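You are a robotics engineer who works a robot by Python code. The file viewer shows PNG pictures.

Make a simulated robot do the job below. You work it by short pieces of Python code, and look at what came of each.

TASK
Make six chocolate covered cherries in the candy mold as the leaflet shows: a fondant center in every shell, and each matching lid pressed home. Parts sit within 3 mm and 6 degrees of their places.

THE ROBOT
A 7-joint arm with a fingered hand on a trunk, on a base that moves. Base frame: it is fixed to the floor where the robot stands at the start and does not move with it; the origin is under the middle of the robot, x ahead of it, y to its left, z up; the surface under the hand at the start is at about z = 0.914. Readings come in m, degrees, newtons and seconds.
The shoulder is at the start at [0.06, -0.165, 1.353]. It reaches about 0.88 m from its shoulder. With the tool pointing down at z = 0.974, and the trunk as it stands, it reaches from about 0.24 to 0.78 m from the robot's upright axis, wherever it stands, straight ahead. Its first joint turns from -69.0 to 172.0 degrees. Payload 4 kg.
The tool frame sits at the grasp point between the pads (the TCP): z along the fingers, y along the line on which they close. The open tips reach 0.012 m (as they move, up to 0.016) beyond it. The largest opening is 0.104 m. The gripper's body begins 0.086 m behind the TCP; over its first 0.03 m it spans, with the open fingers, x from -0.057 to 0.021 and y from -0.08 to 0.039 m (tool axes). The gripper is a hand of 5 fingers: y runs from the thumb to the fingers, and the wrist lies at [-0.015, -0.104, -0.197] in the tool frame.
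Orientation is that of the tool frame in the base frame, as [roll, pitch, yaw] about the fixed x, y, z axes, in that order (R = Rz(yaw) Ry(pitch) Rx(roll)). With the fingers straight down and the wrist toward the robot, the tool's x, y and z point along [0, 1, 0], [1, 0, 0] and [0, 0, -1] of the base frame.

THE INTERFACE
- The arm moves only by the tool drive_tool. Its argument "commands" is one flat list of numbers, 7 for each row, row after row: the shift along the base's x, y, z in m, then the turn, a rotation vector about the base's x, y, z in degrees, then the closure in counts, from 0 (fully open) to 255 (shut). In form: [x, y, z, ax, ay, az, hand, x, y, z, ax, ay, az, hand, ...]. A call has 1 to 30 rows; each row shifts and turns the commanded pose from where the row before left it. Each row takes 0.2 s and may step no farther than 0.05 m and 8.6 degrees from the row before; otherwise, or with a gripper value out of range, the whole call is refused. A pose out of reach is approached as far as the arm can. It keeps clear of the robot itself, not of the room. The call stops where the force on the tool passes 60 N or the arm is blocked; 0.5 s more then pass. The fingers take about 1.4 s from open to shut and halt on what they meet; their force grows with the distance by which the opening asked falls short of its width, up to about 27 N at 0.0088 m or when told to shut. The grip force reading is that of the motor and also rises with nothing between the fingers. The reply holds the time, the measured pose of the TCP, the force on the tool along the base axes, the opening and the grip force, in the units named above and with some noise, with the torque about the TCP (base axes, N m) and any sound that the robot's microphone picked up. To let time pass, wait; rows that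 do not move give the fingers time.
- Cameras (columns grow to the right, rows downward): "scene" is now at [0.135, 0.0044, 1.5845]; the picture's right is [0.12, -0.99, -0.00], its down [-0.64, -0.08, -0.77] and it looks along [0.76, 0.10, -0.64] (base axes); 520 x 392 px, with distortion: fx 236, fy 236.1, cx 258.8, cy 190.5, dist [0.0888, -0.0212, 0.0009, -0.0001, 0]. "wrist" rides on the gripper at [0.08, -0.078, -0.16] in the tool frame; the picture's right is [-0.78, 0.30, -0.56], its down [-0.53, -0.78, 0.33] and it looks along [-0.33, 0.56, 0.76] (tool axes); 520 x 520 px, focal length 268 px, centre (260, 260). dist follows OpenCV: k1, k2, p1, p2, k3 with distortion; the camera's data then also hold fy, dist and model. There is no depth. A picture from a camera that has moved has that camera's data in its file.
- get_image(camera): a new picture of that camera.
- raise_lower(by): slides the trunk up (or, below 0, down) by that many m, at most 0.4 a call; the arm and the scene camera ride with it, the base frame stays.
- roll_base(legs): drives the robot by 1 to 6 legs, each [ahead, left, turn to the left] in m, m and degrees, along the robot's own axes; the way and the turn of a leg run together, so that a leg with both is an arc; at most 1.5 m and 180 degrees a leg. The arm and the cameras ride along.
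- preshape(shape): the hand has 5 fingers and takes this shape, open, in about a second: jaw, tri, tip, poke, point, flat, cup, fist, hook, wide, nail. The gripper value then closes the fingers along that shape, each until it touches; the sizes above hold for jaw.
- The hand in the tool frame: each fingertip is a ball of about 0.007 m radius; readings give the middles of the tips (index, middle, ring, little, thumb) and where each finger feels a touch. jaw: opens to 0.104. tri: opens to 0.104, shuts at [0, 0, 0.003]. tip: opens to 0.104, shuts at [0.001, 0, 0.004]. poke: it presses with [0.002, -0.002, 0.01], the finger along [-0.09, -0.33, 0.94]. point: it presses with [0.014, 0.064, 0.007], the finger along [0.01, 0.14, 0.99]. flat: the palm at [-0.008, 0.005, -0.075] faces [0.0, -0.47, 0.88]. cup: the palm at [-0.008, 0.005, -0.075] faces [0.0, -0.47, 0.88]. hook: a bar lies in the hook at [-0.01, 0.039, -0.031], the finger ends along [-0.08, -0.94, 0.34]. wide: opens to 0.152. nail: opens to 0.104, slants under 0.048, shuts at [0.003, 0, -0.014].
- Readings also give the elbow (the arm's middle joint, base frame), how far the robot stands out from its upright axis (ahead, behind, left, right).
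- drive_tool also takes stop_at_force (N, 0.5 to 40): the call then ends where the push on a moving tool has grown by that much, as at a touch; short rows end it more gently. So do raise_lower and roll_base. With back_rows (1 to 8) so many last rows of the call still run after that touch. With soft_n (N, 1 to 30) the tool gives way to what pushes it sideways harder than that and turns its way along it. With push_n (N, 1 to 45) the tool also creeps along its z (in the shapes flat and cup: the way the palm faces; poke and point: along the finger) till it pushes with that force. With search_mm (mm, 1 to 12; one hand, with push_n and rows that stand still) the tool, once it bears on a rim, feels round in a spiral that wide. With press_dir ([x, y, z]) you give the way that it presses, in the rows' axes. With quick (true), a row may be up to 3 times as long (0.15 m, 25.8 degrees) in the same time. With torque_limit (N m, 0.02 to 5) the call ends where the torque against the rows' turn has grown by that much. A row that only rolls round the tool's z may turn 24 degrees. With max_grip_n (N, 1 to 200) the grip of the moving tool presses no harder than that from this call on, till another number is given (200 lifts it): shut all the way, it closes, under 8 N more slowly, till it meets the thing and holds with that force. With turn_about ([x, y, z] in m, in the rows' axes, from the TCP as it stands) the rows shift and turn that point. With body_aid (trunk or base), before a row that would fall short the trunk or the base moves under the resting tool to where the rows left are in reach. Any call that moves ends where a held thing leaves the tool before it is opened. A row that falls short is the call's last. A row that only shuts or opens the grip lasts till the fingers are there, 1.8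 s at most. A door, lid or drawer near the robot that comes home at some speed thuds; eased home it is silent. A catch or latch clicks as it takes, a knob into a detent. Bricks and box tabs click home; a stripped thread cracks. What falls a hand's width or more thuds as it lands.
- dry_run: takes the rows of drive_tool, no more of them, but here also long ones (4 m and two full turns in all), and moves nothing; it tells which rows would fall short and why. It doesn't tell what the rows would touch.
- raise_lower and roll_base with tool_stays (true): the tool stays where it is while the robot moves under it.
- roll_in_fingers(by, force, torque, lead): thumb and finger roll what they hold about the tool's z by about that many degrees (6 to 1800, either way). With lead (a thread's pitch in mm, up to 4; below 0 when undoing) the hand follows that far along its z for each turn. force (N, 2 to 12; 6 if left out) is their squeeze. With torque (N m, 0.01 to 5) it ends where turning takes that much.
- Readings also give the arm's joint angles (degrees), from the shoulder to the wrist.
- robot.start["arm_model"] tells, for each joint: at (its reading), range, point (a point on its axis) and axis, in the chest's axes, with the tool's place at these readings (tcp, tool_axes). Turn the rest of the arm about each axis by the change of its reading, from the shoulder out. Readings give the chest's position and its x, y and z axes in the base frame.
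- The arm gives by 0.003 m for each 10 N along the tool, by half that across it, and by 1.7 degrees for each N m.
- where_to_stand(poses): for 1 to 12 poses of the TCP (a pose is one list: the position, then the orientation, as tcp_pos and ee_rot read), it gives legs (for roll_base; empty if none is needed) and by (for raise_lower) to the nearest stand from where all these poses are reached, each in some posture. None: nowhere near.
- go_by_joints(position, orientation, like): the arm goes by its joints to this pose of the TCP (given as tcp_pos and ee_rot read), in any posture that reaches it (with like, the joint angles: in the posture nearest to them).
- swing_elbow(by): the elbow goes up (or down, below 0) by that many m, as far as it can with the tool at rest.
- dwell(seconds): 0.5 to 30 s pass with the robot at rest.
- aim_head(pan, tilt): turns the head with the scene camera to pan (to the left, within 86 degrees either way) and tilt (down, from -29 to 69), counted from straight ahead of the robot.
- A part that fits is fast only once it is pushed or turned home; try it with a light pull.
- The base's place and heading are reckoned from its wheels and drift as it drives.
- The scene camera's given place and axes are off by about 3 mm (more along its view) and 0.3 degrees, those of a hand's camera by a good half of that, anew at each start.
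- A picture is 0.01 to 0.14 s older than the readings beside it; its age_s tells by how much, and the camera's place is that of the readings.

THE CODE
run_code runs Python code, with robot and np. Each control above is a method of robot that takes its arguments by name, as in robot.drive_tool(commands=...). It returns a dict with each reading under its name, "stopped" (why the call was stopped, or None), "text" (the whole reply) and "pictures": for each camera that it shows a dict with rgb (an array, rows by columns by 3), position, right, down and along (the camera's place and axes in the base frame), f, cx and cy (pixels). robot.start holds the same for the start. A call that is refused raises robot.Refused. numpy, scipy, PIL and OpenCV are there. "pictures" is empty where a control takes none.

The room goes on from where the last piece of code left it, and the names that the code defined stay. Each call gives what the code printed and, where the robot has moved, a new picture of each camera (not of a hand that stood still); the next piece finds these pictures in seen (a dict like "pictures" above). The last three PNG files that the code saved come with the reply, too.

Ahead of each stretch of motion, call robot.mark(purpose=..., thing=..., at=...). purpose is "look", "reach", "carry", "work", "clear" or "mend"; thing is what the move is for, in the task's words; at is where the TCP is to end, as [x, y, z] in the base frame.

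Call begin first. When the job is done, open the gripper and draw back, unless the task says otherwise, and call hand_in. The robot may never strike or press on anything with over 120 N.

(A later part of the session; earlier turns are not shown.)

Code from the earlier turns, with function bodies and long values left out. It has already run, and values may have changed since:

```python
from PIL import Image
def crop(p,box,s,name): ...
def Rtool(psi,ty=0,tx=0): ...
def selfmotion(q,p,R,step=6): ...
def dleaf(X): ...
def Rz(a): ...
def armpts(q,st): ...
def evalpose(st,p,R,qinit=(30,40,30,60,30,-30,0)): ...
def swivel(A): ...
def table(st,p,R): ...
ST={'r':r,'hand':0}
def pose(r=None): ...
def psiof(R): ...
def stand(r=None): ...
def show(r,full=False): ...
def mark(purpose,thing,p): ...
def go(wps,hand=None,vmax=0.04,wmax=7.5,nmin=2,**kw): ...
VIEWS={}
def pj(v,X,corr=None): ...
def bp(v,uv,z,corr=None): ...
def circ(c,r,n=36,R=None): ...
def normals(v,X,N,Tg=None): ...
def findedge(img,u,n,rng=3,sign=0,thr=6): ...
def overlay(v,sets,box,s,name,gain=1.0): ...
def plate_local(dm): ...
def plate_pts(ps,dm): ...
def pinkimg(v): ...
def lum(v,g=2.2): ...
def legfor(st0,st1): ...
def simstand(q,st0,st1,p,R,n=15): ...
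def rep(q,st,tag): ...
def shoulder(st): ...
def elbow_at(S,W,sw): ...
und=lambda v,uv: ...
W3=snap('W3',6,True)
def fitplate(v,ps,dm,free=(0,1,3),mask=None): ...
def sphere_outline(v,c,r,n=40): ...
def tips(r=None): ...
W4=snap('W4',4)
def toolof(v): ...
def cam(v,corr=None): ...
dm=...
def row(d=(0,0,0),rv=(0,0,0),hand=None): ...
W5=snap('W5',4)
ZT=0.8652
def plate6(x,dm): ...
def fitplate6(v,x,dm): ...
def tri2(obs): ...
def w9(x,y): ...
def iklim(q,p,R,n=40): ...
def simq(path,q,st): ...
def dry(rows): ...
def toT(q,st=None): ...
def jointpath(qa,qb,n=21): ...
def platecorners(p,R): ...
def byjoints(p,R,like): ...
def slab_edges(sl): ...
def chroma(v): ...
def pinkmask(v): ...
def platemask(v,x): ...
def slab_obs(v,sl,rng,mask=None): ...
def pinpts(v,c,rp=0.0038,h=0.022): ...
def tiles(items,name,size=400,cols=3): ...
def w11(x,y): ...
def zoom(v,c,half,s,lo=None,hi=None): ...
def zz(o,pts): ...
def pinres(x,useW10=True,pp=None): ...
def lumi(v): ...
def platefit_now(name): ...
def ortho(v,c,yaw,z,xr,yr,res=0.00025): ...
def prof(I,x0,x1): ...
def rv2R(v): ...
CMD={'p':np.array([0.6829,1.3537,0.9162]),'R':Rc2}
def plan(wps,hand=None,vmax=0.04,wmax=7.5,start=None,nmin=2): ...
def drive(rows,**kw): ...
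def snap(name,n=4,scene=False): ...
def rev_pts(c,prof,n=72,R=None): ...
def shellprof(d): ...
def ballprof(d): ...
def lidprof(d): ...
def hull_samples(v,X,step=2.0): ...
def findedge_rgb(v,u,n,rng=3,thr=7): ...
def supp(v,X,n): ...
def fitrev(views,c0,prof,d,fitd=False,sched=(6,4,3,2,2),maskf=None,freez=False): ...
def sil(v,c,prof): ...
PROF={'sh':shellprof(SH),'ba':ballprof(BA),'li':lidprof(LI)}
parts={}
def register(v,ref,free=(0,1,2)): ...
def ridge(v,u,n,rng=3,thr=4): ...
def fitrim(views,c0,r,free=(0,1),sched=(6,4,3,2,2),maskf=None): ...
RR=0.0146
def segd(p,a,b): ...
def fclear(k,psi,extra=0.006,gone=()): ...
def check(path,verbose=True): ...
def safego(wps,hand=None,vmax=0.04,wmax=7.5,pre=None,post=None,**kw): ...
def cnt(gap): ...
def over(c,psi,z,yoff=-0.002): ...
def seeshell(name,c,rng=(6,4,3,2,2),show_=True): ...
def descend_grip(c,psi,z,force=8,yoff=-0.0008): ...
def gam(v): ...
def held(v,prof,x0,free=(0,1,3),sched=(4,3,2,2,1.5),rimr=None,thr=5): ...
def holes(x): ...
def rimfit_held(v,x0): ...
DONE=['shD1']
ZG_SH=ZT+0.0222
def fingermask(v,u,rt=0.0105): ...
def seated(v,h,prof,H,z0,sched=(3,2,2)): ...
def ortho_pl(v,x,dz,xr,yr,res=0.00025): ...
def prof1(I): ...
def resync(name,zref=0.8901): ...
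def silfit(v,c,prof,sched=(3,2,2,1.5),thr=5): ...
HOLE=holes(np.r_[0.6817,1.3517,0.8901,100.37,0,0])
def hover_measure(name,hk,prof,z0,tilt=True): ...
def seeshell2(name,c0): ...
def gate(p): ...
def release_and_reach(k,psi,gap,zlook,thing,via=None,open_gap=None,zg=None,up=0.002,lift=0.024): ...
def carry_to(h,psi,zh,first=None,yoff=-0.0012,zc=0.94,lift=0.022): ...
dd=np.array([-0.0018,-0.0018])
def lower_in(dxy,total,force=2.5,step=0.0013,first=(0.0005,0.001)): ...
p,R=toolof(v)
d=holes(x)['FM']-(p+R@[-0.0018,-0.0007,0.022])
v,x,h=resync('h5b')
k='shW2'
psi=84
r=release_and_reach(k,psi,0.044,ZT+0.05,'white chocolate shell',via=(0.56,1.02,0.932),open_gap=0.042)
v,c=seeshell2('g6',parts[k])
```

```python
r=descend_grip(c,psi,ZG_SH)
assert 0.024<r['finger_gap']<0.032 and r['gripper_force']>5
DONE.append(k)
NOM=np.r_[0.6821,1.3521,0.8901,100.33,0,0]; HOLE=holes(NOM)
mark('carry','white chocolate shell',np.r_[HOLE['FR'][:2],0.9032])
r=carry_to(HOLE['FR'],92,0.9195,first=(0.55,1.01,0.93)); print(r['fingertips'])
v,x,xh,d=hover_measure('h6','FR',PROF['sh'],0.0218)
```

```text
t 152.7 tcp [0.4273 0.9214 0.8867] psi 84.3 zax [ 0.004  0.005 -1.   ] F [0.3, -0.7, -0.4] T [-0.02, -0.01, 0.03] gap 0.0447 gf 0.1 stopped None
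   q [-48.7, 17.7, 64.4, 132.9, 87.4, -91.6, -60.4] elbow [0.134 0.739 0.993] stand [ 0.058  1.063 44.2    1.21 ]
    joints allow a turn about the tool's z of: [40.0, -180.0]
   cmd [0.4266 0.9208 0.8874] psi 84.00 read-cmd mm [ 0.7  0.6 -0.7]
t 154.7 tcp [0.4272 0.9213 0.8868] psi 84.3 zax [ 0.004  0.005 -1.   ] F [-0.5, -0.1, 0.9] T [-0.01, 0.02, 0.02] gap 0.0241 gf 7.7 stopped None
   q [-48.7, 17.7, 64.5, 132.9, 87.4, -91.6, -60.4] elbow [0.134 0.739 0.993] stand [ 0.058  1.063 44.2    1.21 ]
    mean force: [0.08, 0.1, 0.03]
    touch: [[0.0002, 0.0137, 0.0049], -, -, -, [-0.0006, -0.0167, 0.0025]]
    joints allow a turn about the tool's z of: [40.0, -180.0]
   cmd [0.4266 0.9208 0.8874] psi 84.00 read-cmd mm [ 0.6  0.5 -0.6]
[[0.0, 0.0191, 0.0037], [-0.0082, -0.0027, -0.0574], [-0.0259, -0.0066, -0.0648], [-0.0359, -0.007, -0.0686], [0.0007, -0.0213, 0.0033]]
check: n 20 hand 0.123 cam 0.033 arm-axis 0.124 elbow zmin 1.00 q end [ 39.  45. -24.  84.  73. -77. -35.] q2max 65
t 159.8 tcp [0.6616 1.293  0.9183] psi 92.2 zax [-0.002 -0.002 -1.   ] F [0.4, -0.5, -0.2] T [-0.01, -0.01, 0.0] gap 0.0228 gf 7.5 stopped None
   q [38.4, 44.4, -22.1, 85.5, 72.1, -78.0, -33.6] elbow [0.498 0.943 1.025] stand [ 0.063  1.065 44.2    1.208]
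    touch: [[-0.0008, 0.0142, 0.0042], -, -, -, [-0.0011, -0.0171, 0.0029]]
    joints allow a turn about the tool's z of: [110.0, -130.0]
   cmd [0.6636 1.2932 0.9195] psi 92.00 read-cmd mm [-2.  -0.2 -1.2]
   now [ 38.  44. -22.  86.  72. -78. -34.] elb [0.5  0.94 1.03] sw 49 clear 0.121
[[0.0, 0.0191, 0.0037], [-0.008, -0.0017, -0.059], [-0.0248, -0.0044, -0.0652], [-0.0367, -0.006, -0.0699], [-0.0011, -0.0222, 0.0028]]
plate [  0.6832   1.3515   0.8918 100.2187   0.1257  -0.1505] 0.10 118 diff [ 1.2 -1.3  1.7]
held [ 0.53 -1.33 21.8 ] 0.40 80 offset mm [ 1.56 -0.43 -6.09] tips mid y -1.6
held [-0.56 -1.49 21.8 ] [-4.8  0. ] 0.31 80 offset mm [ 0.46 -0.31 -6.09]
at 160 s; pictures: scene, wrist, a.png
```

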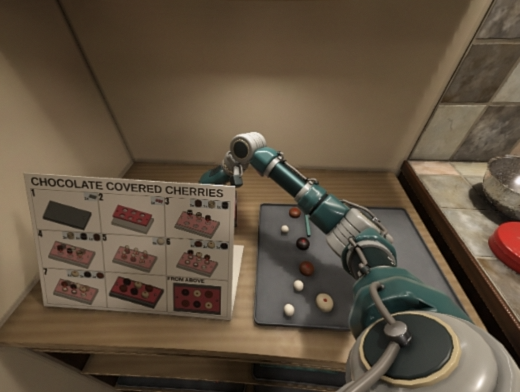

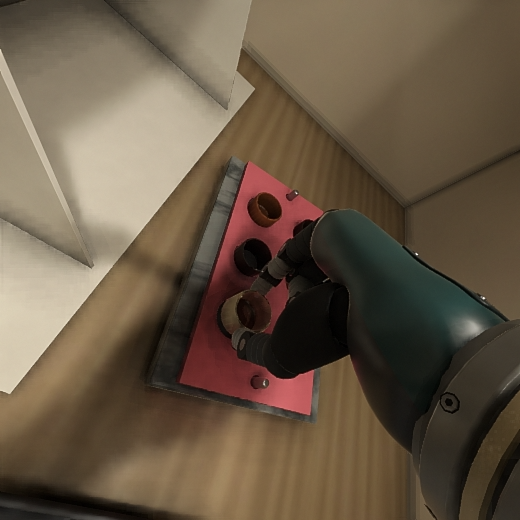

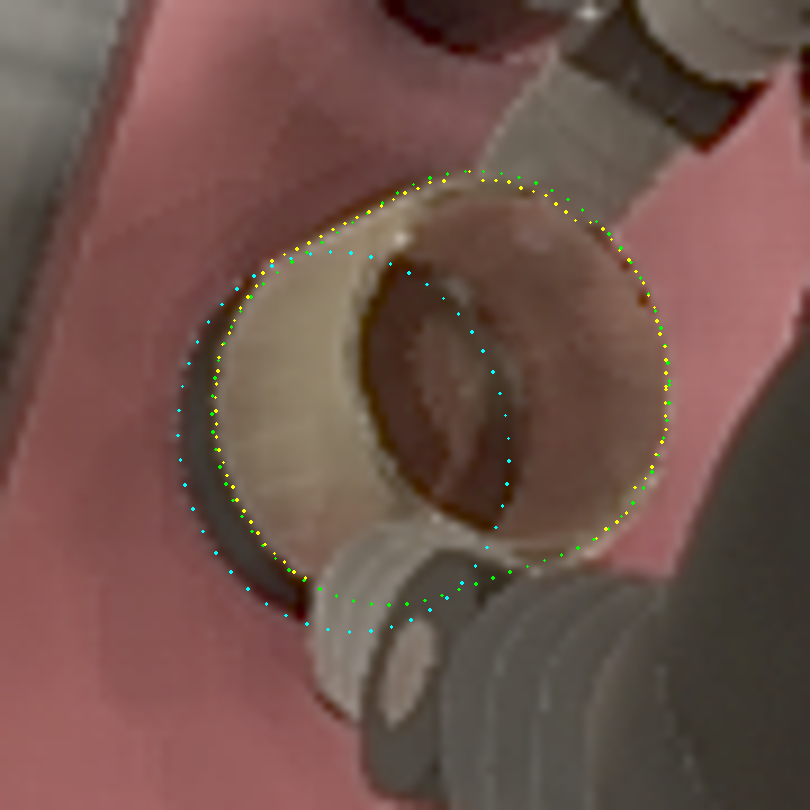

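```python
r=lower_in((0.0001,0.0),-d[2]+0.0088+0.0035,force=5,first=(0.001,0.0015)); print(r['fingertips'])
v,x,h=resync('h6b')
crop(v,(160,220,330,400),4,'b.png')
for kk in ['ball1','ball2','ball3','ball4','ball5','ball6']:
    print(kk,parts[kk][:2],[(ps_,round(fclear(kk,ps_,0.005,DONE)*1000)) for ps_ in (0,15,30,45,60,75,90,105)])
for kk in ['lidD1','lidD2','lidW1','lidW2','lidM1','lidM2']:
    print(kk,parts[kk][:2],[(ps_,round(fclear(kk,ps_,0.005,DONE+['ball%d'%i for i in range(1,7)])*1000)) for ps_ in (0,15,30,45,60,75,90,105)])
```

```text
t 163.0 tcp [0.6629 1.2932 0.9036] psi 92.2 zax [-0.002 -0.    -1.   ] F [-1.1, 0.2, 3.7] T [-0.05, 0.02, -0.02] gap 0.0242 gf 8.1 stopped None
   q [37.3, 43.9, -22.3, 84.2, 71.8, -76.5, -35.1] elbow [0.495 0.942 1.021] stand [ 0.062  1.065 44.2    1.208]
    touch: [[-0.0004, 0.0138, 0.0041], -, -, -, [0.0005, -0.0161, 0.0033]]
    joints allow a turn about the tool's z of: [120.0, -130.0]
   cmd [0.6637 1.2932 0.9011] psi 92.00 read-cmd mm [-0.7 -0.   2.5]
[[0.0, 0.0191, 0.0037], [-0.008, -0.0017, -0.059], [-0.0248, -0.0044, -0.0652], [-0.0367, -0.006, -0.0699], [-0.0004, -0.0224, 0.0031]]
   plate [  0.6823   1.3516   0.8879 100.3031   0.1241  -0.0535] 0.10 tcp over plate mm 13.2 cmd z 0.9016
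ball1 [0.6249 1.0812] [(0, 27), (15, 22), (30, 17), (45, 15), (60, 15), (75, 17), (90, 22), (105, 27)]
ball2 [0.4614 1.0442] [(0, 7), (15, 12), (30, 18), (45, 16), (60, 15), (75, 15), (90, 18), (105, 16)]
ball3 [0.404  1.0662] [(0, -6), (15, -6), (30, -4), (45, -1), (60, 4), (75, 9), (90, 15), (105, 13)]
ball4 [0.6708 0.8767] [(0, 11), (15, 8), (30, 2), (45, -3), (60, -7), (75, -10), (90, -11), (105, -10)]
ball5 [0.676  0.8176] [(0, 19), (15, 16), (30, 10), (45, 5), (60, 1), (75, -2), (90, -3), (105, -2)]
ball6 [0.5975 0.8696] [(0, 9), (15, 15), (30, 15), (45, 11), (60, 10), (75, 11), (90, 14), (105, 10)]
lidD1 [0.5851 1.0288] [(0, 4), (15, 12), (30, 19), (45, 26), (60, 32), (75, 26), (90, 19), (105, 11)]
lidD2 [0.6275 0.9225] [(0, 39), (15, 34), (30, 31), (45, 32), (60, 35), (75, 32), (90, 30), (105, 31)]
lidW1 [0.7002 0.9742] [(0, -5), (15, -5), (30, -2), (45, 2), (60, 6), (75, 2), (90, 1), (105, 1)]
lidW2 [0.4321 0.9855] [(0, 8), (15, 9), (30, 11), (45, 15), (60, 21), (75, 28), (90, 36), (105, 33)]
lidM1 [0.6987 1.0509] [(0, -9), (15, -9), (30, -6), (45, -2), (60, -6), (75, -9), (90, -11), (105, -11)]
lidM2 [0.5109 1.0214] [(0, 17), (15, 17), (30, 21), (45, 27), (60, 34), (75, 42), (90, 50), (105, 48)]
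at 163 s; pictures: scene, wrist, b.png
```

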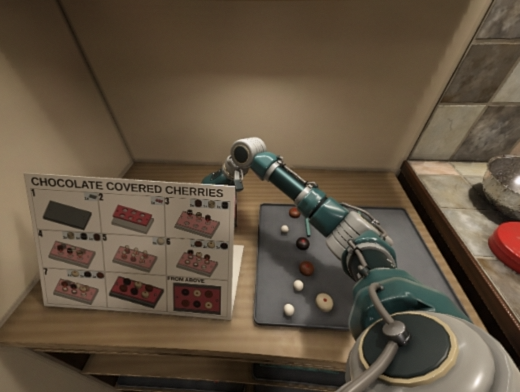

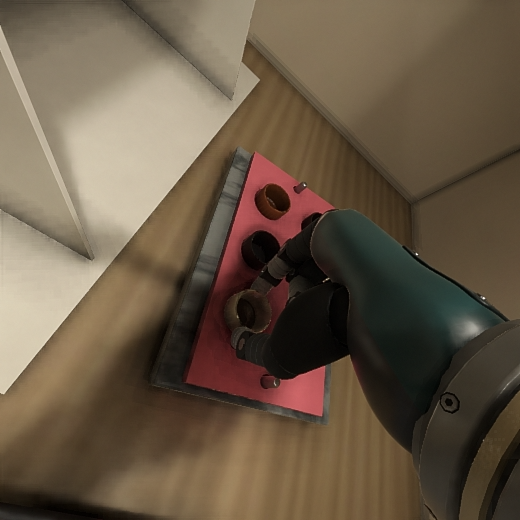

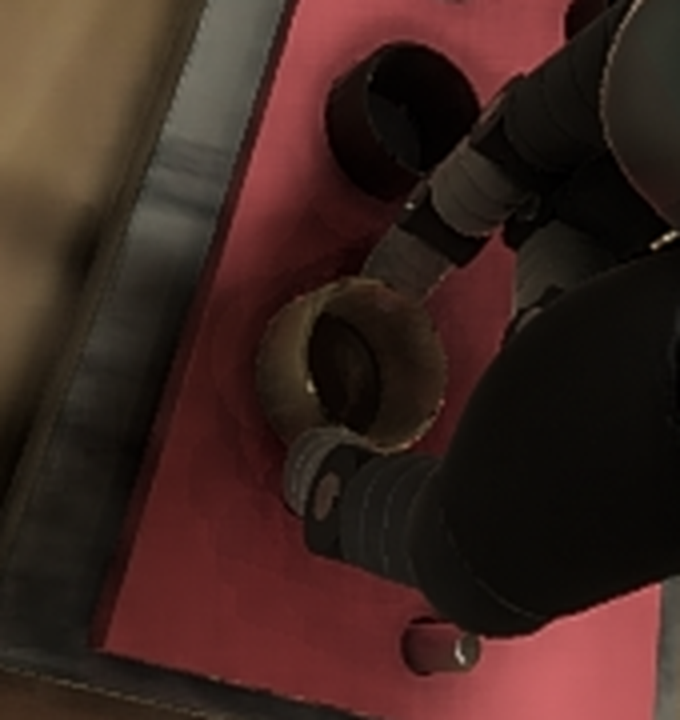

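```python
assert 0.0115<h<0.0142,h
def ballprof2(d):
    t=np.linspace(0.03,np.pi-0.03,21); e=2/(d[2]*100); return [(d[0]*abs(np.sin(a))**e,d[1]/2-d[1]/2*np.sign(np.cos(a))*abs(np.cos(a))**e) for a in t]
cs,BA2,e,n=fitrev([W3,W4,W5],parts['ball6'],ballprof2,[0.0114,0.0228,0.02],True,sched=(3,2,2)); print(cs,BA2,e,n)
for nm,kk in (('g1b','ball2'),('g4','ball3'),('g2','ball4')):
    print(nm,fitrev([VIEWS[nm]],parts[kk],ballprof2,BA2,False,sched=(5,3,2,2)))
PROF['ba']=ballprof2(BA2)
k='ball1'; psi=88; ZG_BA=ZT+BA2[1]/2+0.0037+0.0015
r=release_and_reach(k,psi,0.035,ZT+0.046,'fondant center',open_gap=0.042,zg=ZG_BA); print(r['fingertips'])
def seerev(name,c0,prof):
    v=snap(name,3); c,e,ee=silfit(v,c0,prof,sched=(6,4,3,2,1.5)); print('found',c,'%.2f'%e,len(ee),'moved mm',((c-c0)*1000).round(1))
    tiles([(v,[(sil(v,c,prof),'lime'),(ee,'yellow')],pj(v,c+[0,0,0.012])[0],50,1.6)],'a.png',700,1); return v,c
v,c=seerev('g7',parts[k],PROF['ba'])
```

```text
[[0.5969 0.8697 0.8652]
 [0.5967 0.8696 0.8652]
 [0.5962 0.8697 0.8652]] [0.0112 0.0256 0.0191] 0.16690969734537475 173
g1b (array([[0.4621, 1.0454, 0.8652]]), array([0.0112, 0.0256, 0.0191]), np.float64(0.2925482297629003), 68)
g4 (array([[0.4063, 1.0664, 0.8652]]), array([0.0112, 0.0256, 0.0191]), np.float64(0.28953623870069123), 71)
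g2 (array([[0.672 , 0.874 , 0.8652]]), array([0.0112, 0.0256, 0.0191]), np.float64(0.19902088322143285), 42)
t 164.1 tcp [0.6642 1.2921 0.9035] psi 92.2 zax [-0.003 -0.002 -1.   ] F [0.2, 0.4, -0.3] T [0.02, 0.01, -0.05] gap 0.0418 gf 0.1 stopped None
   q [37.1, 44.1, -22.2, 84.5, 71.8, -76.5, -35.0] elbow [0.495 0.94  1.02 ] stand [ 0.063  1.065 44.2    1.208]
    mean force: [0.18, 0.13, 0.51]
    joints allow a turn about the tool's z of: [120.0, -130.0]
   cmd [0.6637 1.2932 0.9036] psi 92.00 read-cmd mm [ 0.5 -1.1 -0.1]
   tips [-0.0001, 0.0297, 0.0045] [0.0001, -0.0293, 0.0025]
check: n 10 hand 0.135 cam 0.036 arm-axis 0.125 elbow zmin 1.03 q end [-19.  64.  23. 106.  91. -69. -42.] q2max 67
t 166.8 tcp [0.6232 1.0807 0.9112] psi 87.8 zax [-0. -0. -1.] F [0.8, 0.9, 0.5] T [-0.01, -0.02, 0.02] gap 0.0352 gf 0.0 stopped None
   q [-16.5, 61.9, 22.6, 106.3, 88.4, -72.0, -41.0] elbow [0.409 0.753 1.057] stand [ 0.061  1.064 44.2    1.212]
    joints allow a turn about the tool's z of: [180.0, -150.0]
   cmd [0.6249 1.082  0.9112] psi 88.00 read-cmd mm [-1.6 -1.2  0. ]
   now [-16.  62.  23. 106.  88. -72. -41.] elb [0.41 0.75 1.06] sw 66 clear 0.235
[[-0.0003, 0.0256, 0.0053], [-0.0072, -0.0032, -0.0469], [-0.0256, -0.0063, -0.0551], [-0.0376, -0.0093, -0.0623], [-0.001, -0.0273, 0.0024]]
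found [0.627  1.0811 0.8652] 0.21 51 moved mm [ 2.2 -0.1  0. ]
at 167 s; pictures: scene, wrist, a.png
```

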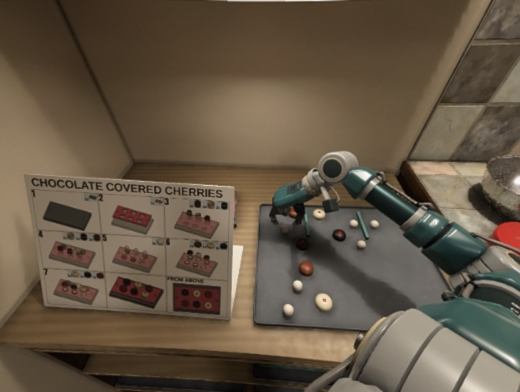

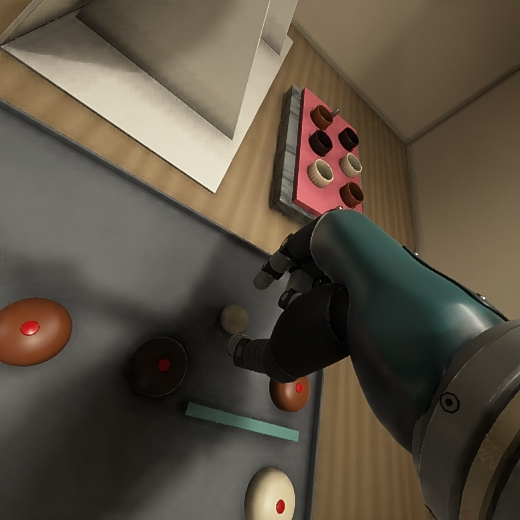

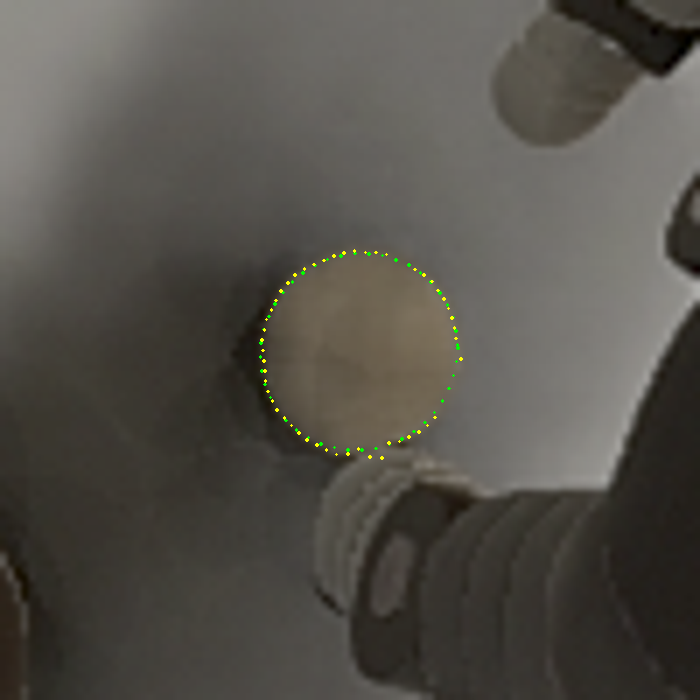

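```python
ZG_BA=ZT+0.0195
r=descend_grip(c,psi,ZG_BA,force=6)
v=snap('g7b',3); crop(v,(190,250,310,380),6,'b.png')
assert 0.014<r['finger_gap']<0.025 and r['gripper_force']>4
DONE.append(k)
ZRIM=0.8901+0.0138
mark('carry','fondant center',np.r_[HOLE['BL'][:2],ZRIM+0.013])
r=carry_to(HOLE['BL'],88,ZRIM+0.0195+0.005,zc=0.945); print(r['fingertips'])
def ball_hover(name,hk):
    v=snap(name,5); x,e,n=fitplate6(v,NOM,dm); print('plate',x,'%.2f'%e,n,'diff',((x-NOM)[:3]*1000).round(1))
    t=np.array(ST['r']['fingertips']); y0=(t[0,1]+t[4,1])/2
    x1,ch,Ro,e,ee=held(v,PROF['ba'],[0,y0,ZG_BA-ZT,0,0],free=(0,1),sched=(4,3,2,1.5)); hh=holes(x)[hk]
    print('held',(x1[:3]*1000).round(2),'%.2f'%e,len(ee),'offset mm',((hh-ch)*1000).round(2),'tips mid y %.1f'%(y0*1000))
    tiles([(v,[(hull_samples(v,rev_pts(ch,PROF['ba'],R=Ro))[0],'lime'),(ee,'yellow'),(pj(v,circ(hh+[0,0,0.0138],RR,50)[0]),'cyan')],pj(v,ch+[0,0,0.005])[0],45,2.0)],'a.png',810,1)
    return v,x,x1,hh-ch
v,x,xh,d=ball_hover('h7','BL')
```

```text
t 168.5 tcp [0.6264 1.0828 0.8846] psi 88.1 zax [ 0.  0. -1.] F [-0.7, 0.2, -0.1] T [0.02, -0.01, -0.03] gap 0.0352 gf 0.1 stopped None
   q [-15.9, 60.3, 19.4, 104.1, 87.0, -69.8, -43.6] elbow [0.404 0.757 1.052] stand [ 0.061  1.064 44.2    1.212]
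    joints allow a turn about the tool's z of: [120.0, -150.0]
   cmd [0.627  1.0819 0.8847] psi 88.00 read-cmd mm [-0.7  0.9 -0.1]
t 170.4 tcp [0.6254 1.0811 0.8838] psi 88.1 zax [ 0.  0. -1.] F [0.0, -1.0, 2.6] T [-0.01, 0.04, -0.04] gap 0.0127 gf 6.0 stopped None
   q [-15.9, 60.4, 19.4, 104.1, 87.1, -69.9, -43.6] elbow [0.404 0.757 1.052] stand [ 0.061  1.064 44.2    1.212]
    mean force: [-0.15, 0.13, 0.93]
    touch: [[0.0007, 0.0063, 0.006], -, -, -, [0.0001, -0.013, 0.0065]]
    joints allow a turn about the tool's z of: [120.0, -150.0]
   cmd [0.627  1.0819 0.8847] psi 88.00 read-cmd mm [-1.6 -0.8 -0.9]
[[0.0017, 0.0114, 0.0042], [-0.0083, -0.0045, -0.0562], [-0.0245, -0.0071, -0.0632], [-0.0364, -0.007, -0.0688], [0.0003, -0.0186, 0.0035]]
Traceback (most recent call last):
  File "code74", line 5, in <module>
    assert 0.014<r['finger_gap']<0.025 and r['gripper_force']>4
           ^^^^^^^^^^^^^^^^^^^^^^^^^^^^^^^^^^^^^^^^^^^^^^^^^^^^
AssertionError
at 170 s; pictures: scene, wrist, b.png
```

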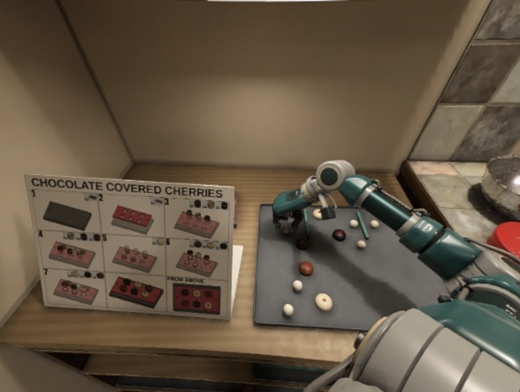

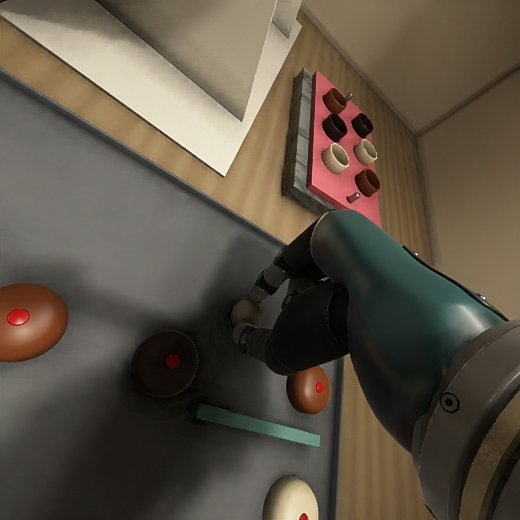

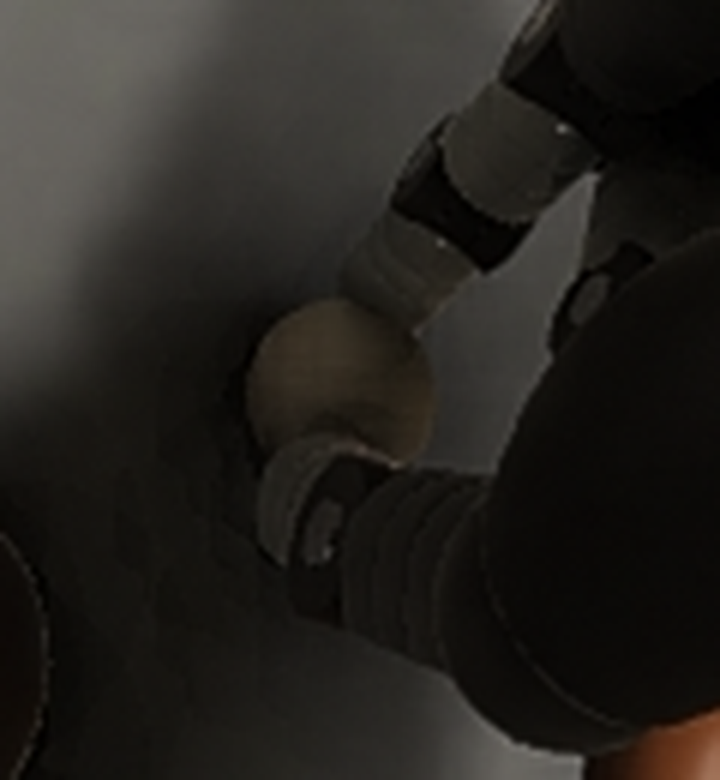

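```python
mark('mend','fondant center',np.r_[CMD['p'][:2],ZT+0.0148])
r=drive([row(hand=cnt(0.033)),row(hand=cnt(0.033))])
v,c=seerev('g7c',c,ballprof([0.0112])); print(r['fingertips'])
```

```text
t 172.1 tcp [0.6267 1.0812 0.8842] psi 88.1 zax [ 0.  0. -1.] F [0.1, 0.1, 0.1] T [0.01, 0.01, -0.02] gap 0.0364 gf 0.1 stopped None
   q [-15.9, 60.3, 19.4, 104.1, 87.0, -69.8, -43.6] elbow [0.404 0.757 1.052] stand [ 0.061  1.064 44.2    1.212]
    mean force: [0.11, 0.29, 0.81]
    joints allow a turn about the tool's z of: [120.0, -150.0]
   cmd [0.627  1.0819 0.8847] psi 88.00 read-cmd mm [-0.4 -0.7 -0.5]
found [0.6266 1.0784 0.8652] 0.24 48 moved mm [-0.4 -2.7  0. ]
[[0.0004, 0.0247, 0.0042], [-0.0091, -0.0039, -0.0473], [-0.0251, -0.0068, -0.0557], [-0.0373, -0.0083, -0.0622], [-0.0003, -0.0251, 0.0027]]
at 172 s; pictures: scene, wrist, a.png
```

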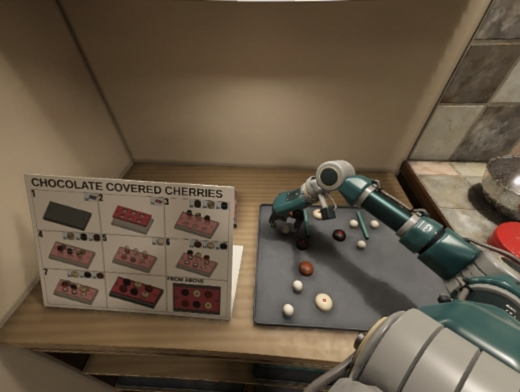

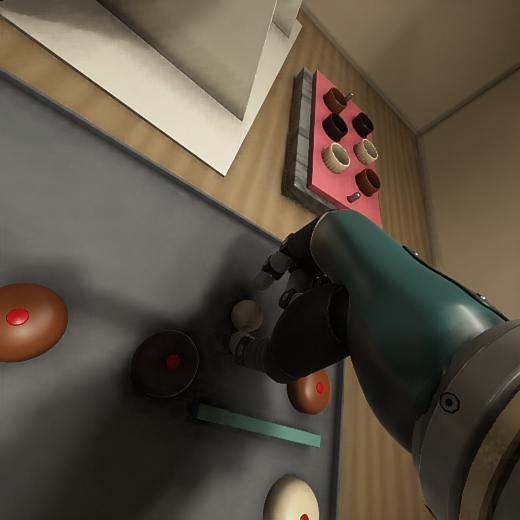

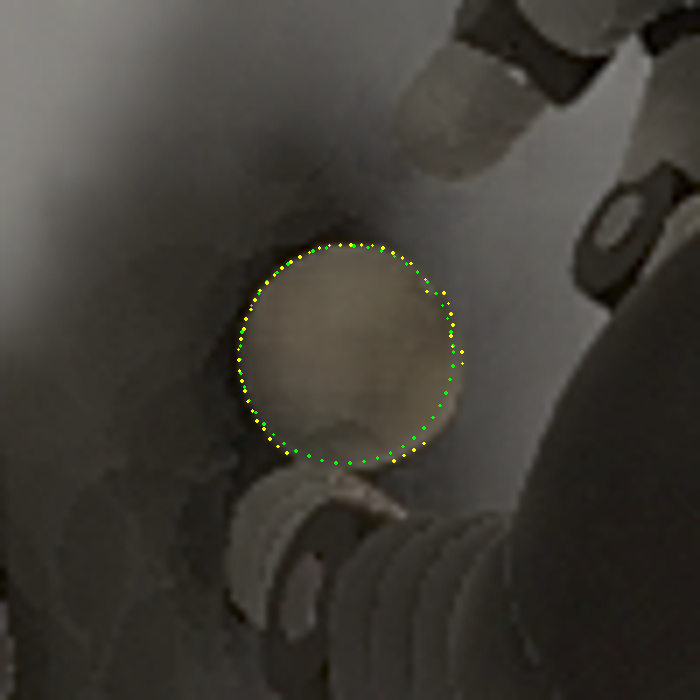

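```python
PROF['ba']=ballprof([0.0114]); ZG_BA=ZT+0.0150
p,R=over(c+[0.0003,-0.0004,0],psi,ZG_BA,-0.0028); dlt=p-CMD['p']; print(dlt)
r=drive([row(dlt*0.55),row(dlt*0.45),row(hand=255),row(hand=255),row(hand=255)],max_grip_n=4.5); print(r['fingertips'])
```

```text
[-0.0001 -0.0011 -0.0045]
t 174.7 tcp [0.6267 1.0811 0.8805] psi 88.1 zax [ 0.  0. -1.] F [-0.9, -0.1, -0.2] T [-0.02, 0.02, 0.03] gap 0.0206 gf 4.5 stopped None
   q [-16.0, 60.0, 19.1, 103.8, 86.8, -69.5, -44.0] elbow [0.403 0.753 1.048] stand [ 0.061  1.064 44.2    1.212]
    mean force: [-0.1, -0.09, 0.22]
    touch: [[-0.0001, 0.0116, 0.0029], -, -, -, [0.0011, -0.0109, 0.0041]]
    joints allow a turn about the tool's z of: [120.0, -150.0]
   cmd [0.627  1.0808 0.8802] psi 88.00 read-cmd mm [-0.3  0.3  0.3]
[[-0.0001, 0.0172, 0.0041], [-0.0089, -0.003, -0.055], [-0.0257, -0.0061, -0.0616], [-0.0357, -0.0069, -0.0683], [0.0004, -0.0165, 0.0033]]
at 175 s; pictures: scene, wrist
```

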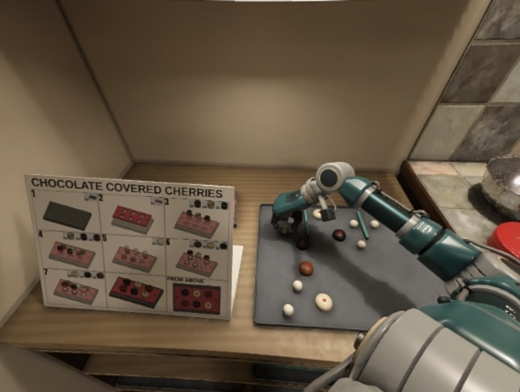

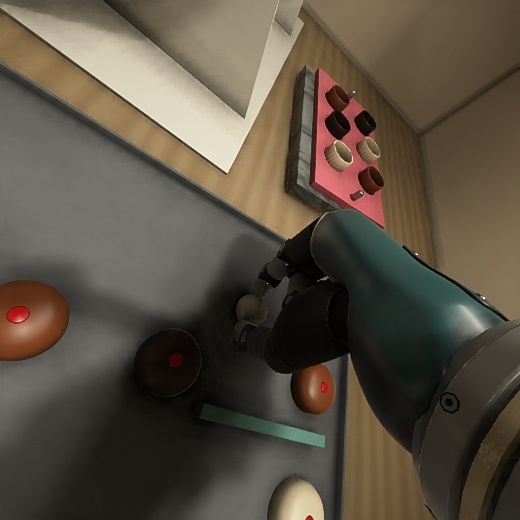

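```python
DONE.append(k)
ZRIM=0.8901+0.0138
mark('carry','fondant center',np.r_[HOLE['BL'][:2],ZRIM+0.0135])
r=carry_to(HOLE['BL'],88,ZRIM+0.021,zc=0.942,yoff=0); print(r['fingertips'])
def ball_hover(name,hk):
    v=snap(name,5); x,e,n=fitplate6(v,NOM,dm); print('plate',x,'%.2f'%e,n,'diff',((x-NOM)[:3]*1000).round(1))
    t=np.array(ST['r']['fingertips']); y0=(t[0,1]+t[4,1])/2
    x1,ch,Ro,e,ee=held(v,PROF['ba'],[0,y0,ZG_BA-ZT,0,0],free=(0,1),sched=(4,3,2,1.5)); hh=holes(x)[hk]
    print('held',(x1[:3]*1000).round(2),'%.2f'%e,len(ee),'offset mm',((hh-ch)*1000).round(2),'tips mid y %.1f'%(y0*1000))
    tiles([(v,[(hull_samples(v,rev_pts(ch,PROF['ba'],R=Ro))[0],'lime'),(ee,'yellow'),(pj(v,circ(hh+[0,0,0.0138],RR,50)[0]),'cyan')],pj(v,ch+[0,0,0.005])[0],45,2.0)],'a.png',810,1)
    return v,x,x1,hh-ch
v,x,xh,d=ball_hover('h7','BL')
```

```text
check: n 15 hand 0.135 cam 0.054 arm-axis 0.074 elbow zmin 1.05 q end [ 57.  29. -33.  58.  65. -73. -36.] q2max 66
t 178.2 tcp [0.6997 1.411  0.9236] psi 88.1 zax [-0.    -0.002 -1.   ] F [-0.6, 0.5, 0.2] T [-0.01, -0.01, -0.03] gap 0.0205 gf 4.4 stopped None
   q [56.3, 28.7, -31.3, 60.3, 63.6, -73.9, -34.7] elbow [0.51  1.06  1.054] stand [ 0.062  1.067 44.2    1.21 ]
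    touch: [[0.001, 0.013, 0.0034], -, -, -, [-0.0001, -0.0113, 0.0048]]
    joints allow a turn about the tool's z of: [140.0, -30.0]
   cmd [0.7006 1.4122 0.9249] psi 88.00 read-cmd mm [-0.9 -1.2 -1.3]
   now [ 56.  29. -31.  60.  64. -74. -35.] elb [0.51 1.07 1.06] sw 42 clear 0.073
[[-0.0001, 0.0172, 0.0041], [-0.0083, -0.0043, -0.0555], [-0.0258, -0.0063, -0.0636], [-0.0371, -0.0059, -0.068], [0.0004, -0.0165, 0.0033]]
plate [  0.6823   1.353    0.8904 100.3938   0.3003   0.0636] 0.22 111 diff [0.2 0.9 0.3]
held [ 0.48 -0.47 15.  ] 0.18 47 offset mm [  0.61   1.35 -19.18] tips mid y 0.3
at 178 s; pictures: scene, wrist, a.png
```

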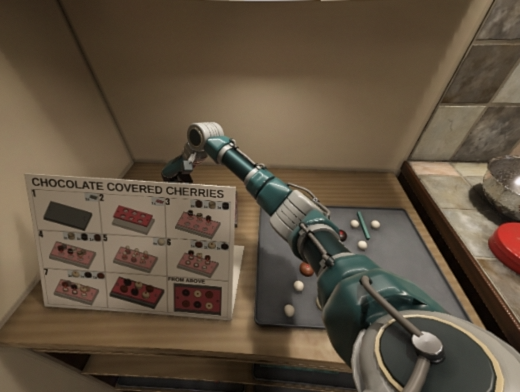

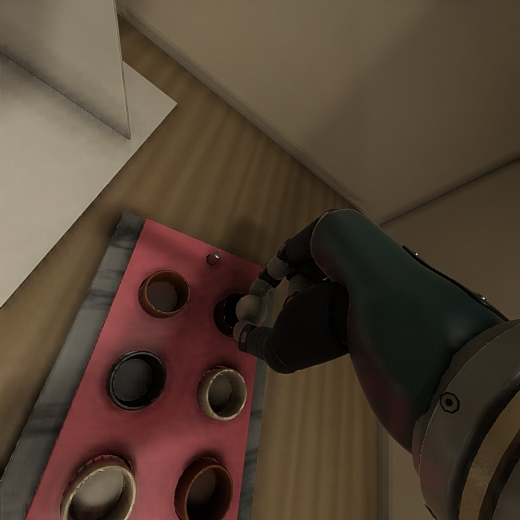

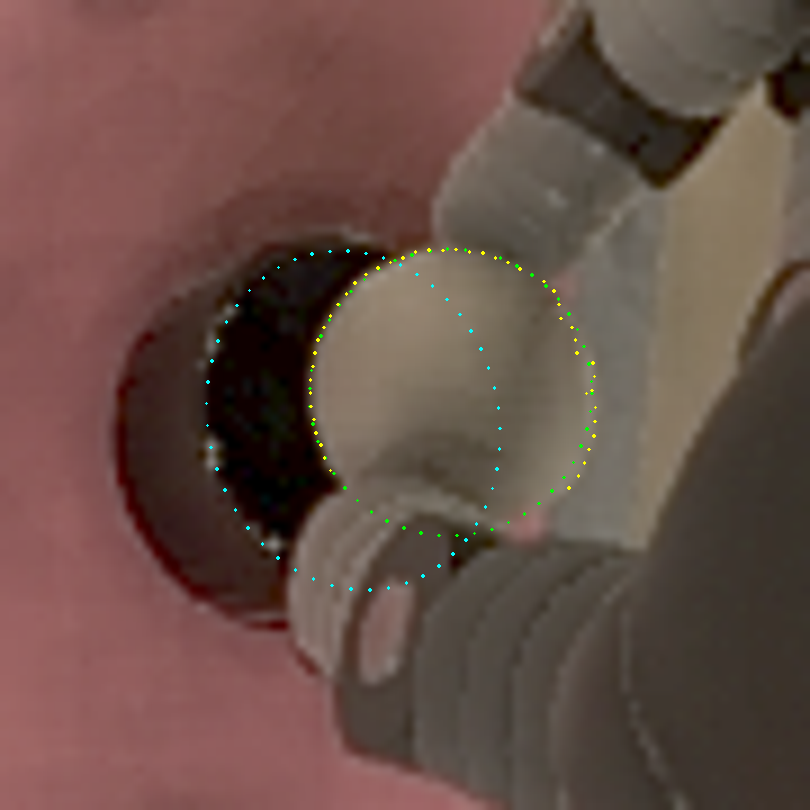

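```python
def ball_in(d,x,name):
    dxy=d[:2]-0.4*(x[:2]-NOM[:2]); dz=(x[2]+0.0138+0.0122)-CMD['p'][2]
    r=drive([row((dxy[0]*0.6,dxy[1]*0.6,dz*0.25)),row((dxy[0]*0.4,dxy[1]*0.4,dz*0.35)),row((0,0,dz*0.25)),row((0,0,dz*0.15))])
    assert r['gripper_force']>3 and r['force'][2]<4
    mark('clear','fondant center',CMD['p']+[0,0,0.025])
    r=drive([row(hand=cnt(0.032)),row(hand=cnt(0.032))]); print('   tips',r['fingertips'][0],r['fingertips'][4])
    v=snap(name,3); crop(v,(180,240,310,380),5,'b.png'); return r
r=ball_in(d,x,'h7b')
```

```text
t 179.2 tcp [0.7006 1.4137 0.9164] psi 88.1 zax [ 0.  0. -1.] F [-0.4, -0.7, -0.5] T [0.0, 0.05, 0.03] gap 0.0188 gf 4.6 stopped None
   q [56.0, 28.1, -31.4, 59.0, 63.4, -72.8, -35.5] elbow [0.508 1.068 1.055] stand [ 0.062  1.067 44.2    1.21 ]
    touch: [[0.0004, 0.0116, 0.0036], -, -, -, [0.0007, -0.011, 0.0046]]
    joints allow a turn about the tool's z of: [140.0, -30.0]
   cmd [0.7011 1.4132 0.9164] psi 88.00 read-cmd mm [-0.5  0.5 -0. ]
t 180.9 tcp [0.7007 1.4138 0.9164] psi 88.1 zax [ 0.  0. -1.] F [0.6, 0.8, 0.2] T [0.05, 0.02, 0.02] gap 0.0321 gf 0.1 stopped None
   q [56.0, 28.1, -31.4, 59.0, 63.4, -72.8, -35.5] elbow [0.508 1.068 1.055] stand [ 0.062  1.067 44.2    1.21 ]
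    mean force: [0.07, -0.02, -0.19]
    joints allow a turn about the tool's z of: [140.0, -30.0]
   cmd [0.7011 1.4132 0.9164] psi 88.00 read-cmd mm [-0.4  0.6 -0. ]
   tips [-0.0002, 0.0238, 0.0052] [-0.0005, -0.0237, 0.0034]
at 181 s; pictures: scene, wrist, b.png
```

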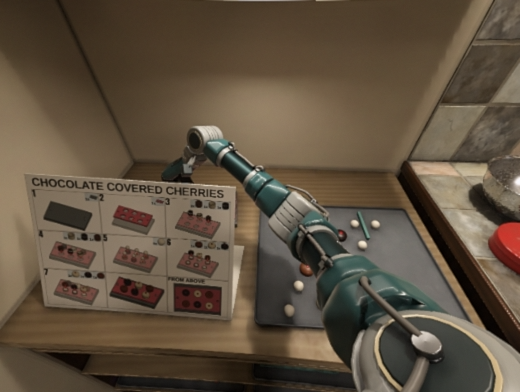

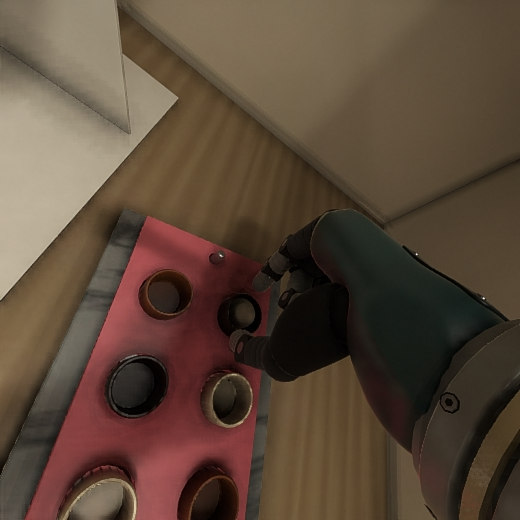

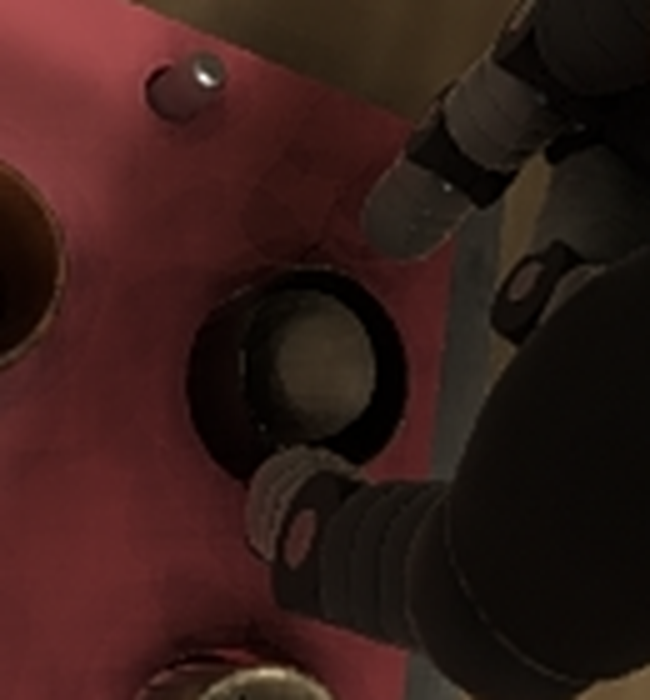

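```python
def reach(k,psi,gap,zlook,thing,zg,via=None,lift=0.016):
    p=CMD['p'].copy(); ps0=psiof(CMD['R']); c=parts[k]; tgt=over(c,psi,zlook,-0.0008); g=gate(p); g[2]=max(g[2],p[2]+lift+0.004)
    w=[(p+[0,0,lift],None)]
    if p[0]<0.67 and p[1]>1.33: w.append(((0.675,1.28,g[2]-0.001),Rtool(0.95*ps0+0.05*psi)))
    w+=[(g,Rtool(0.85*ps0+0.15*psi))]
    if via is not None: w.append((via,Rtool(0.35*ps0+0.65*psi)))
    w+=[tgt]
    mark('reach',thing,np.r_[c[:2],zg]); ST['thing']=thing
    return safego(w,hand=[ST['hand']]+[cnt(gap)]*(len(w)-1),vmax=0.042)
def ball_pick(k,psi,via,name):
    r=reach(k,psi,0.035,ZT+0.044,'fondant center',ZG_BA,via=via)
    v,c=seerev(name,parts[k],PROF['ba']); Image.open('a.png').save('b.png')
    assert np.linalg.norm(c-parts[k])<0.006
    r=descend_grip(c,psi,ZG_BA,force=4.5,yoff=-0.0015)
    assert 0.016<r['finger_gap']<0.025 and r['gripper_force']>3
    t=r['touch']; DONE.append(k); return r
k='ball2'; parts[k]=np.array([0.4625,1.045,ZT])
r=ball_pick(k,90,(0.57,1.09,0.932),'g8'); print(r['touch'])
```

```text
check: n 17 hand 0.079 cam 0.053 arm-axis 0.074 elbow zmin 1.04 q end [-46.  43.  46. 136.  84. -75. -38.] q2max 70
t 185.4 tcp [0.4641 1.0474 0.9058] psi 89.8 zax [-0. -0. -1.] F [-0.5, 0.6, 0.4] T [-0.01, -0.02, 0.0] gap 0.0347 gf 0.0 stopped None
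   q [-41.0, 41.1, 43.4, 135.9, 81.2, -78.8, -37.4] elbow [0.272 0.714 1.015] stand [ 0.059  1.063 44.2    1.211]
    joints allow a turn about the tool's z of: [20.0, -190.0]
   cmd [0.4625 1.0458 0.9092] psi 90.00 read-cmd mm [ 1.6  1.6 -3.4]
   now [-41.  41.  43. 136.  81. -79. -37.] elb [0.27 0.72 1.02] sw 61 clear 0.253
found [0.4617 1.0447 0.8652] 0.29 57 moved mm [-0.8 -0.3  0. ]
t 187.2 tcp [0.4619 1.0473 0.8791] psi 89.7 zax [-0. -0. -1.] F [-1.3, -0.8, -0.1] T [0.01, -0.01, 0.0] gap 0.0347 gf 0.1 stopped None
   q [-41.7, 39.0, 39.4, 134.0, 77.9, -76.0, -40.7] elbow [0.257 0.719 1.01 ] stand [ 0.059  1.063 44.2    1.211]
    joints allow a turn about the tool's z of: [30.0, -190.0]
   cmd [0.4617 1.0462 0.8802] psi 90.00 read-cmd mm [ 0.2  1.1 -1.1]
t 188.7 tcp [0.4618 1.0473 0.8792] psi 89.8 zax [-0. -0. -1.] F [-0.2, -1.1, 0.7] T [0.0, -0.04, -0.01] gap 0.0177 gf 5.0 stopped None
   q [-41.7, 39.0, 39.4, 134.0, 77.9, -76.0, -40.7] elbow [0.258 0.719 1.009] stand [ 0.059  1.063 44.2    1.211]
    mean force: [0.11, -0.01, 0.17]
    touch: [[0.0005, 0.0098, 0.0038], -, -, -, [0.0009, -0.0133, 0.0028]]
    joints allow a turn about the tool's z of: [30.0, -190.0]
   cmd [0.4617 1.0462 0.8802] psi 90.00 read-cmd mm [ 0.1  1.1 -1. ]
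[[-0.0002, 0.0148, 0.0041], [-0.0081, -0.0038, -0.0535], [-0.0242, -0.0069, -0.0598], [-0.0362, -0.0076, -0.0662], [0.0008, -0.0187, 0.0034]]
[[0.0005, 0.0098, 0.0038], None, None, None, [0.0009, -0.0133, 0.0028]]
at 189 s; pictures: scene, wrist, a.png, b.png
```

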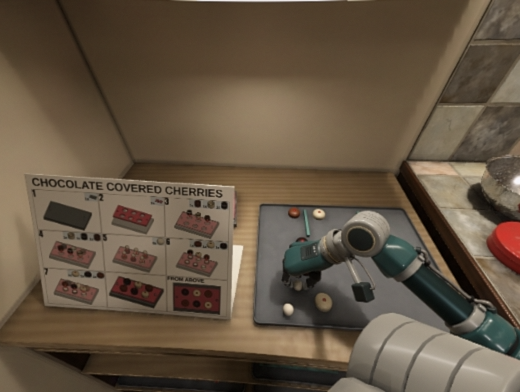

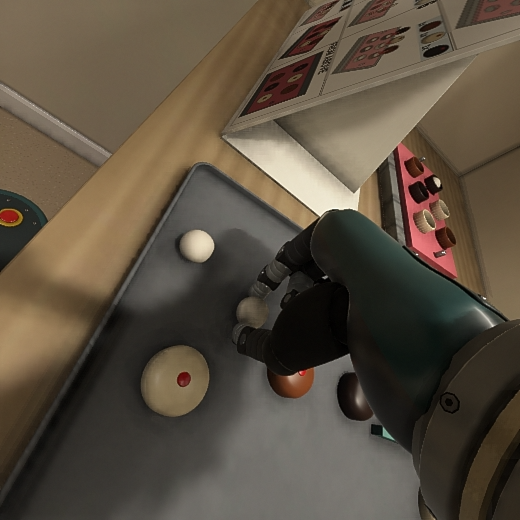

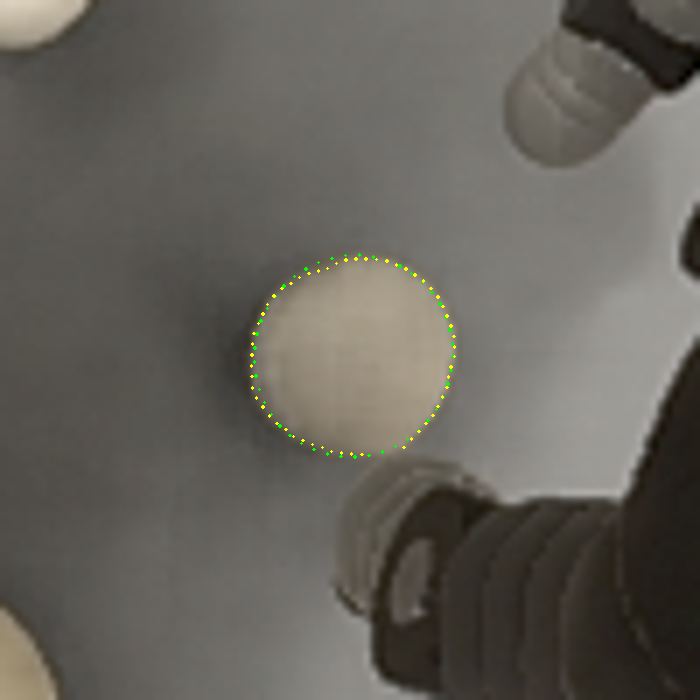

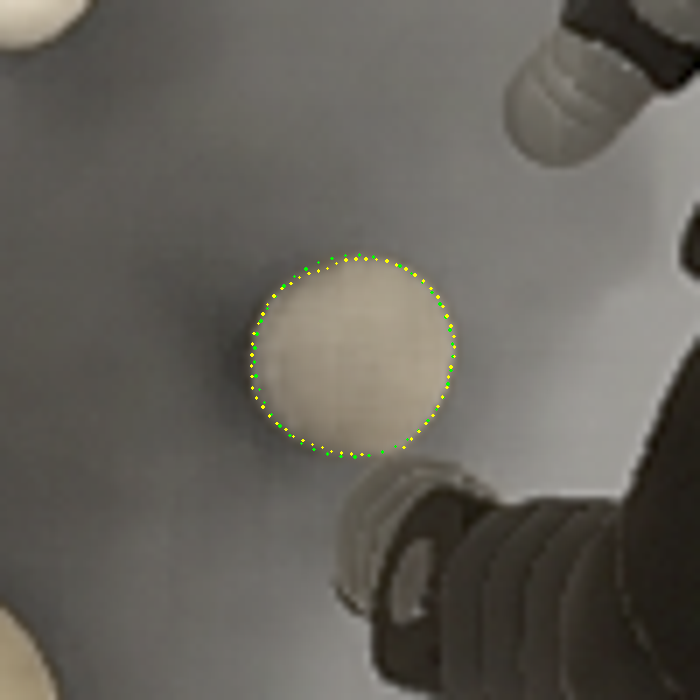

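```python
def ball_place(hk,psi,first,name):
    t=ST['r']['touch']; ym=(t[0][1]+t[4][1])/2
    assert t[0][1]-t[4][1]>0.0205,'not at the equator'
    mark('carry','fondant center',np.r_[HOLE[hk][:2],ZRIM+0.0125])
    r=carry_to(HOLE[hk],psi,ZRIM+0.021,first=first,zc=0.942,yoff=ym)
    assert r['gripper_force']>3
    v,x,xh,d=ball_hover(name,hk)
    assert np.linalg.norm(d[:2])<0.004 and np.abs(x[:3]-NOM[:3]).max()<0.004
    return ball_in(d,x,name+'b')
r=ball_place('BM',84,(0.57,1.09,0.93),'h8')
```

```text
check: n 18 hand 0.079 cam 0.056 arm-axis 0.105 elbow zmin 1.01 q end [ 52.  36. -30.  67.  67. -73. -32.] q2max 67
t 193.6 tcp [0.7115 1.3582 0.9237] psi 84.2 zax [ 0.002  0.003 -1.   ] F [-0.1, 0.1, -0.9] T [0.01, 0.01, -0.05] gap 0.0182 gf 4.6 stopped None
   q [50.8, 35.6, -28.4, 68.6, 64.9, -74.3, -31.1] elbow [0.513 1.013 1.048] stand [ 0.062  1.065 44.2    1.212]
    touch: [[-0.0007, 0.0109, 0.0034], -, -, -, [0.0014, -0.0128, 0.0032]]
    joints allow a turn about the tool's z of: [160.0, -50.0]
   cmd [0.7108 1.359  0.9249] psi 84.00 read-cmd mm [ 0.8 -0.8 -1.2]
   now [ 51.  36. -28.  69.  65. -74. -31.] elb [0.51 1.02 1.05] sw 45 clear 0.103
plate [  0.682    1.3514   0.8907 100.2116   0.2674  -0.0439] 0.18 164 diff [-0.1 -0.7  0.6]
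held [-0.24 -1.   15.  ] 0.14 43 offset mm [ -0.37  -1.55 -19.12] tips mid y -1.7
t 194.8 tcp [0.7103 1.358  0.9165] psi 84.2 zax [ 0.002  0.003 -1.   ] F [0.1, -0.7, 0.0] T [0.01, -0.01, -0.04] gap 0.0182 gf 4.7 stopped None
   q [49.9, 35.6, -28.3, 68.5, 64.9, -73.6, -31.5] elbow [0.514 1.012 1.043] stand [ 0.062  1.065 44.2    1.212]
    touch: [[-0.0002, 0.0116, 0.0033], -, -, -, [0.001, -0.0114, 0.0038]]
    joints allow a turn about the tool's z of: [160.0, -50.0]
   cmd [0.7104 1.3578 0.9167] psi 84.00 read-cmd mm [-0.1  0.2 -0.2]
t 196.6 tcp [0.7103 1.3583 0.9167] psi 84.2 zax [ 0.002  0.003 -1.   ] F [0.3, -0.6, 0.0] T [0.0, 0.02, 0.02] gap 0.0307 gf 0.0 stopped None
   q [49.9, 35.6, -28.3, 68.5, 64.9, -73.6, -31.5] elbow [0.514 1.012 1.043] stand [ 0.062  1.065 44.2    1.212]
    mean force: [0.07, -0.05, -0.03]
    joints allow a turn about the tool's z of: [160.0, -50.0]
   cmd [0.7104 1.3578 0.9167] psi 84.00 read-cmd mm [-0.1  0.5 -0. ]
   tips [-0.0003, 0.0239, 0.0056] [-0.0004, -0.0254, 0.0024]
at 197 s; pictures: scene, wrist, a.png, b.png
```

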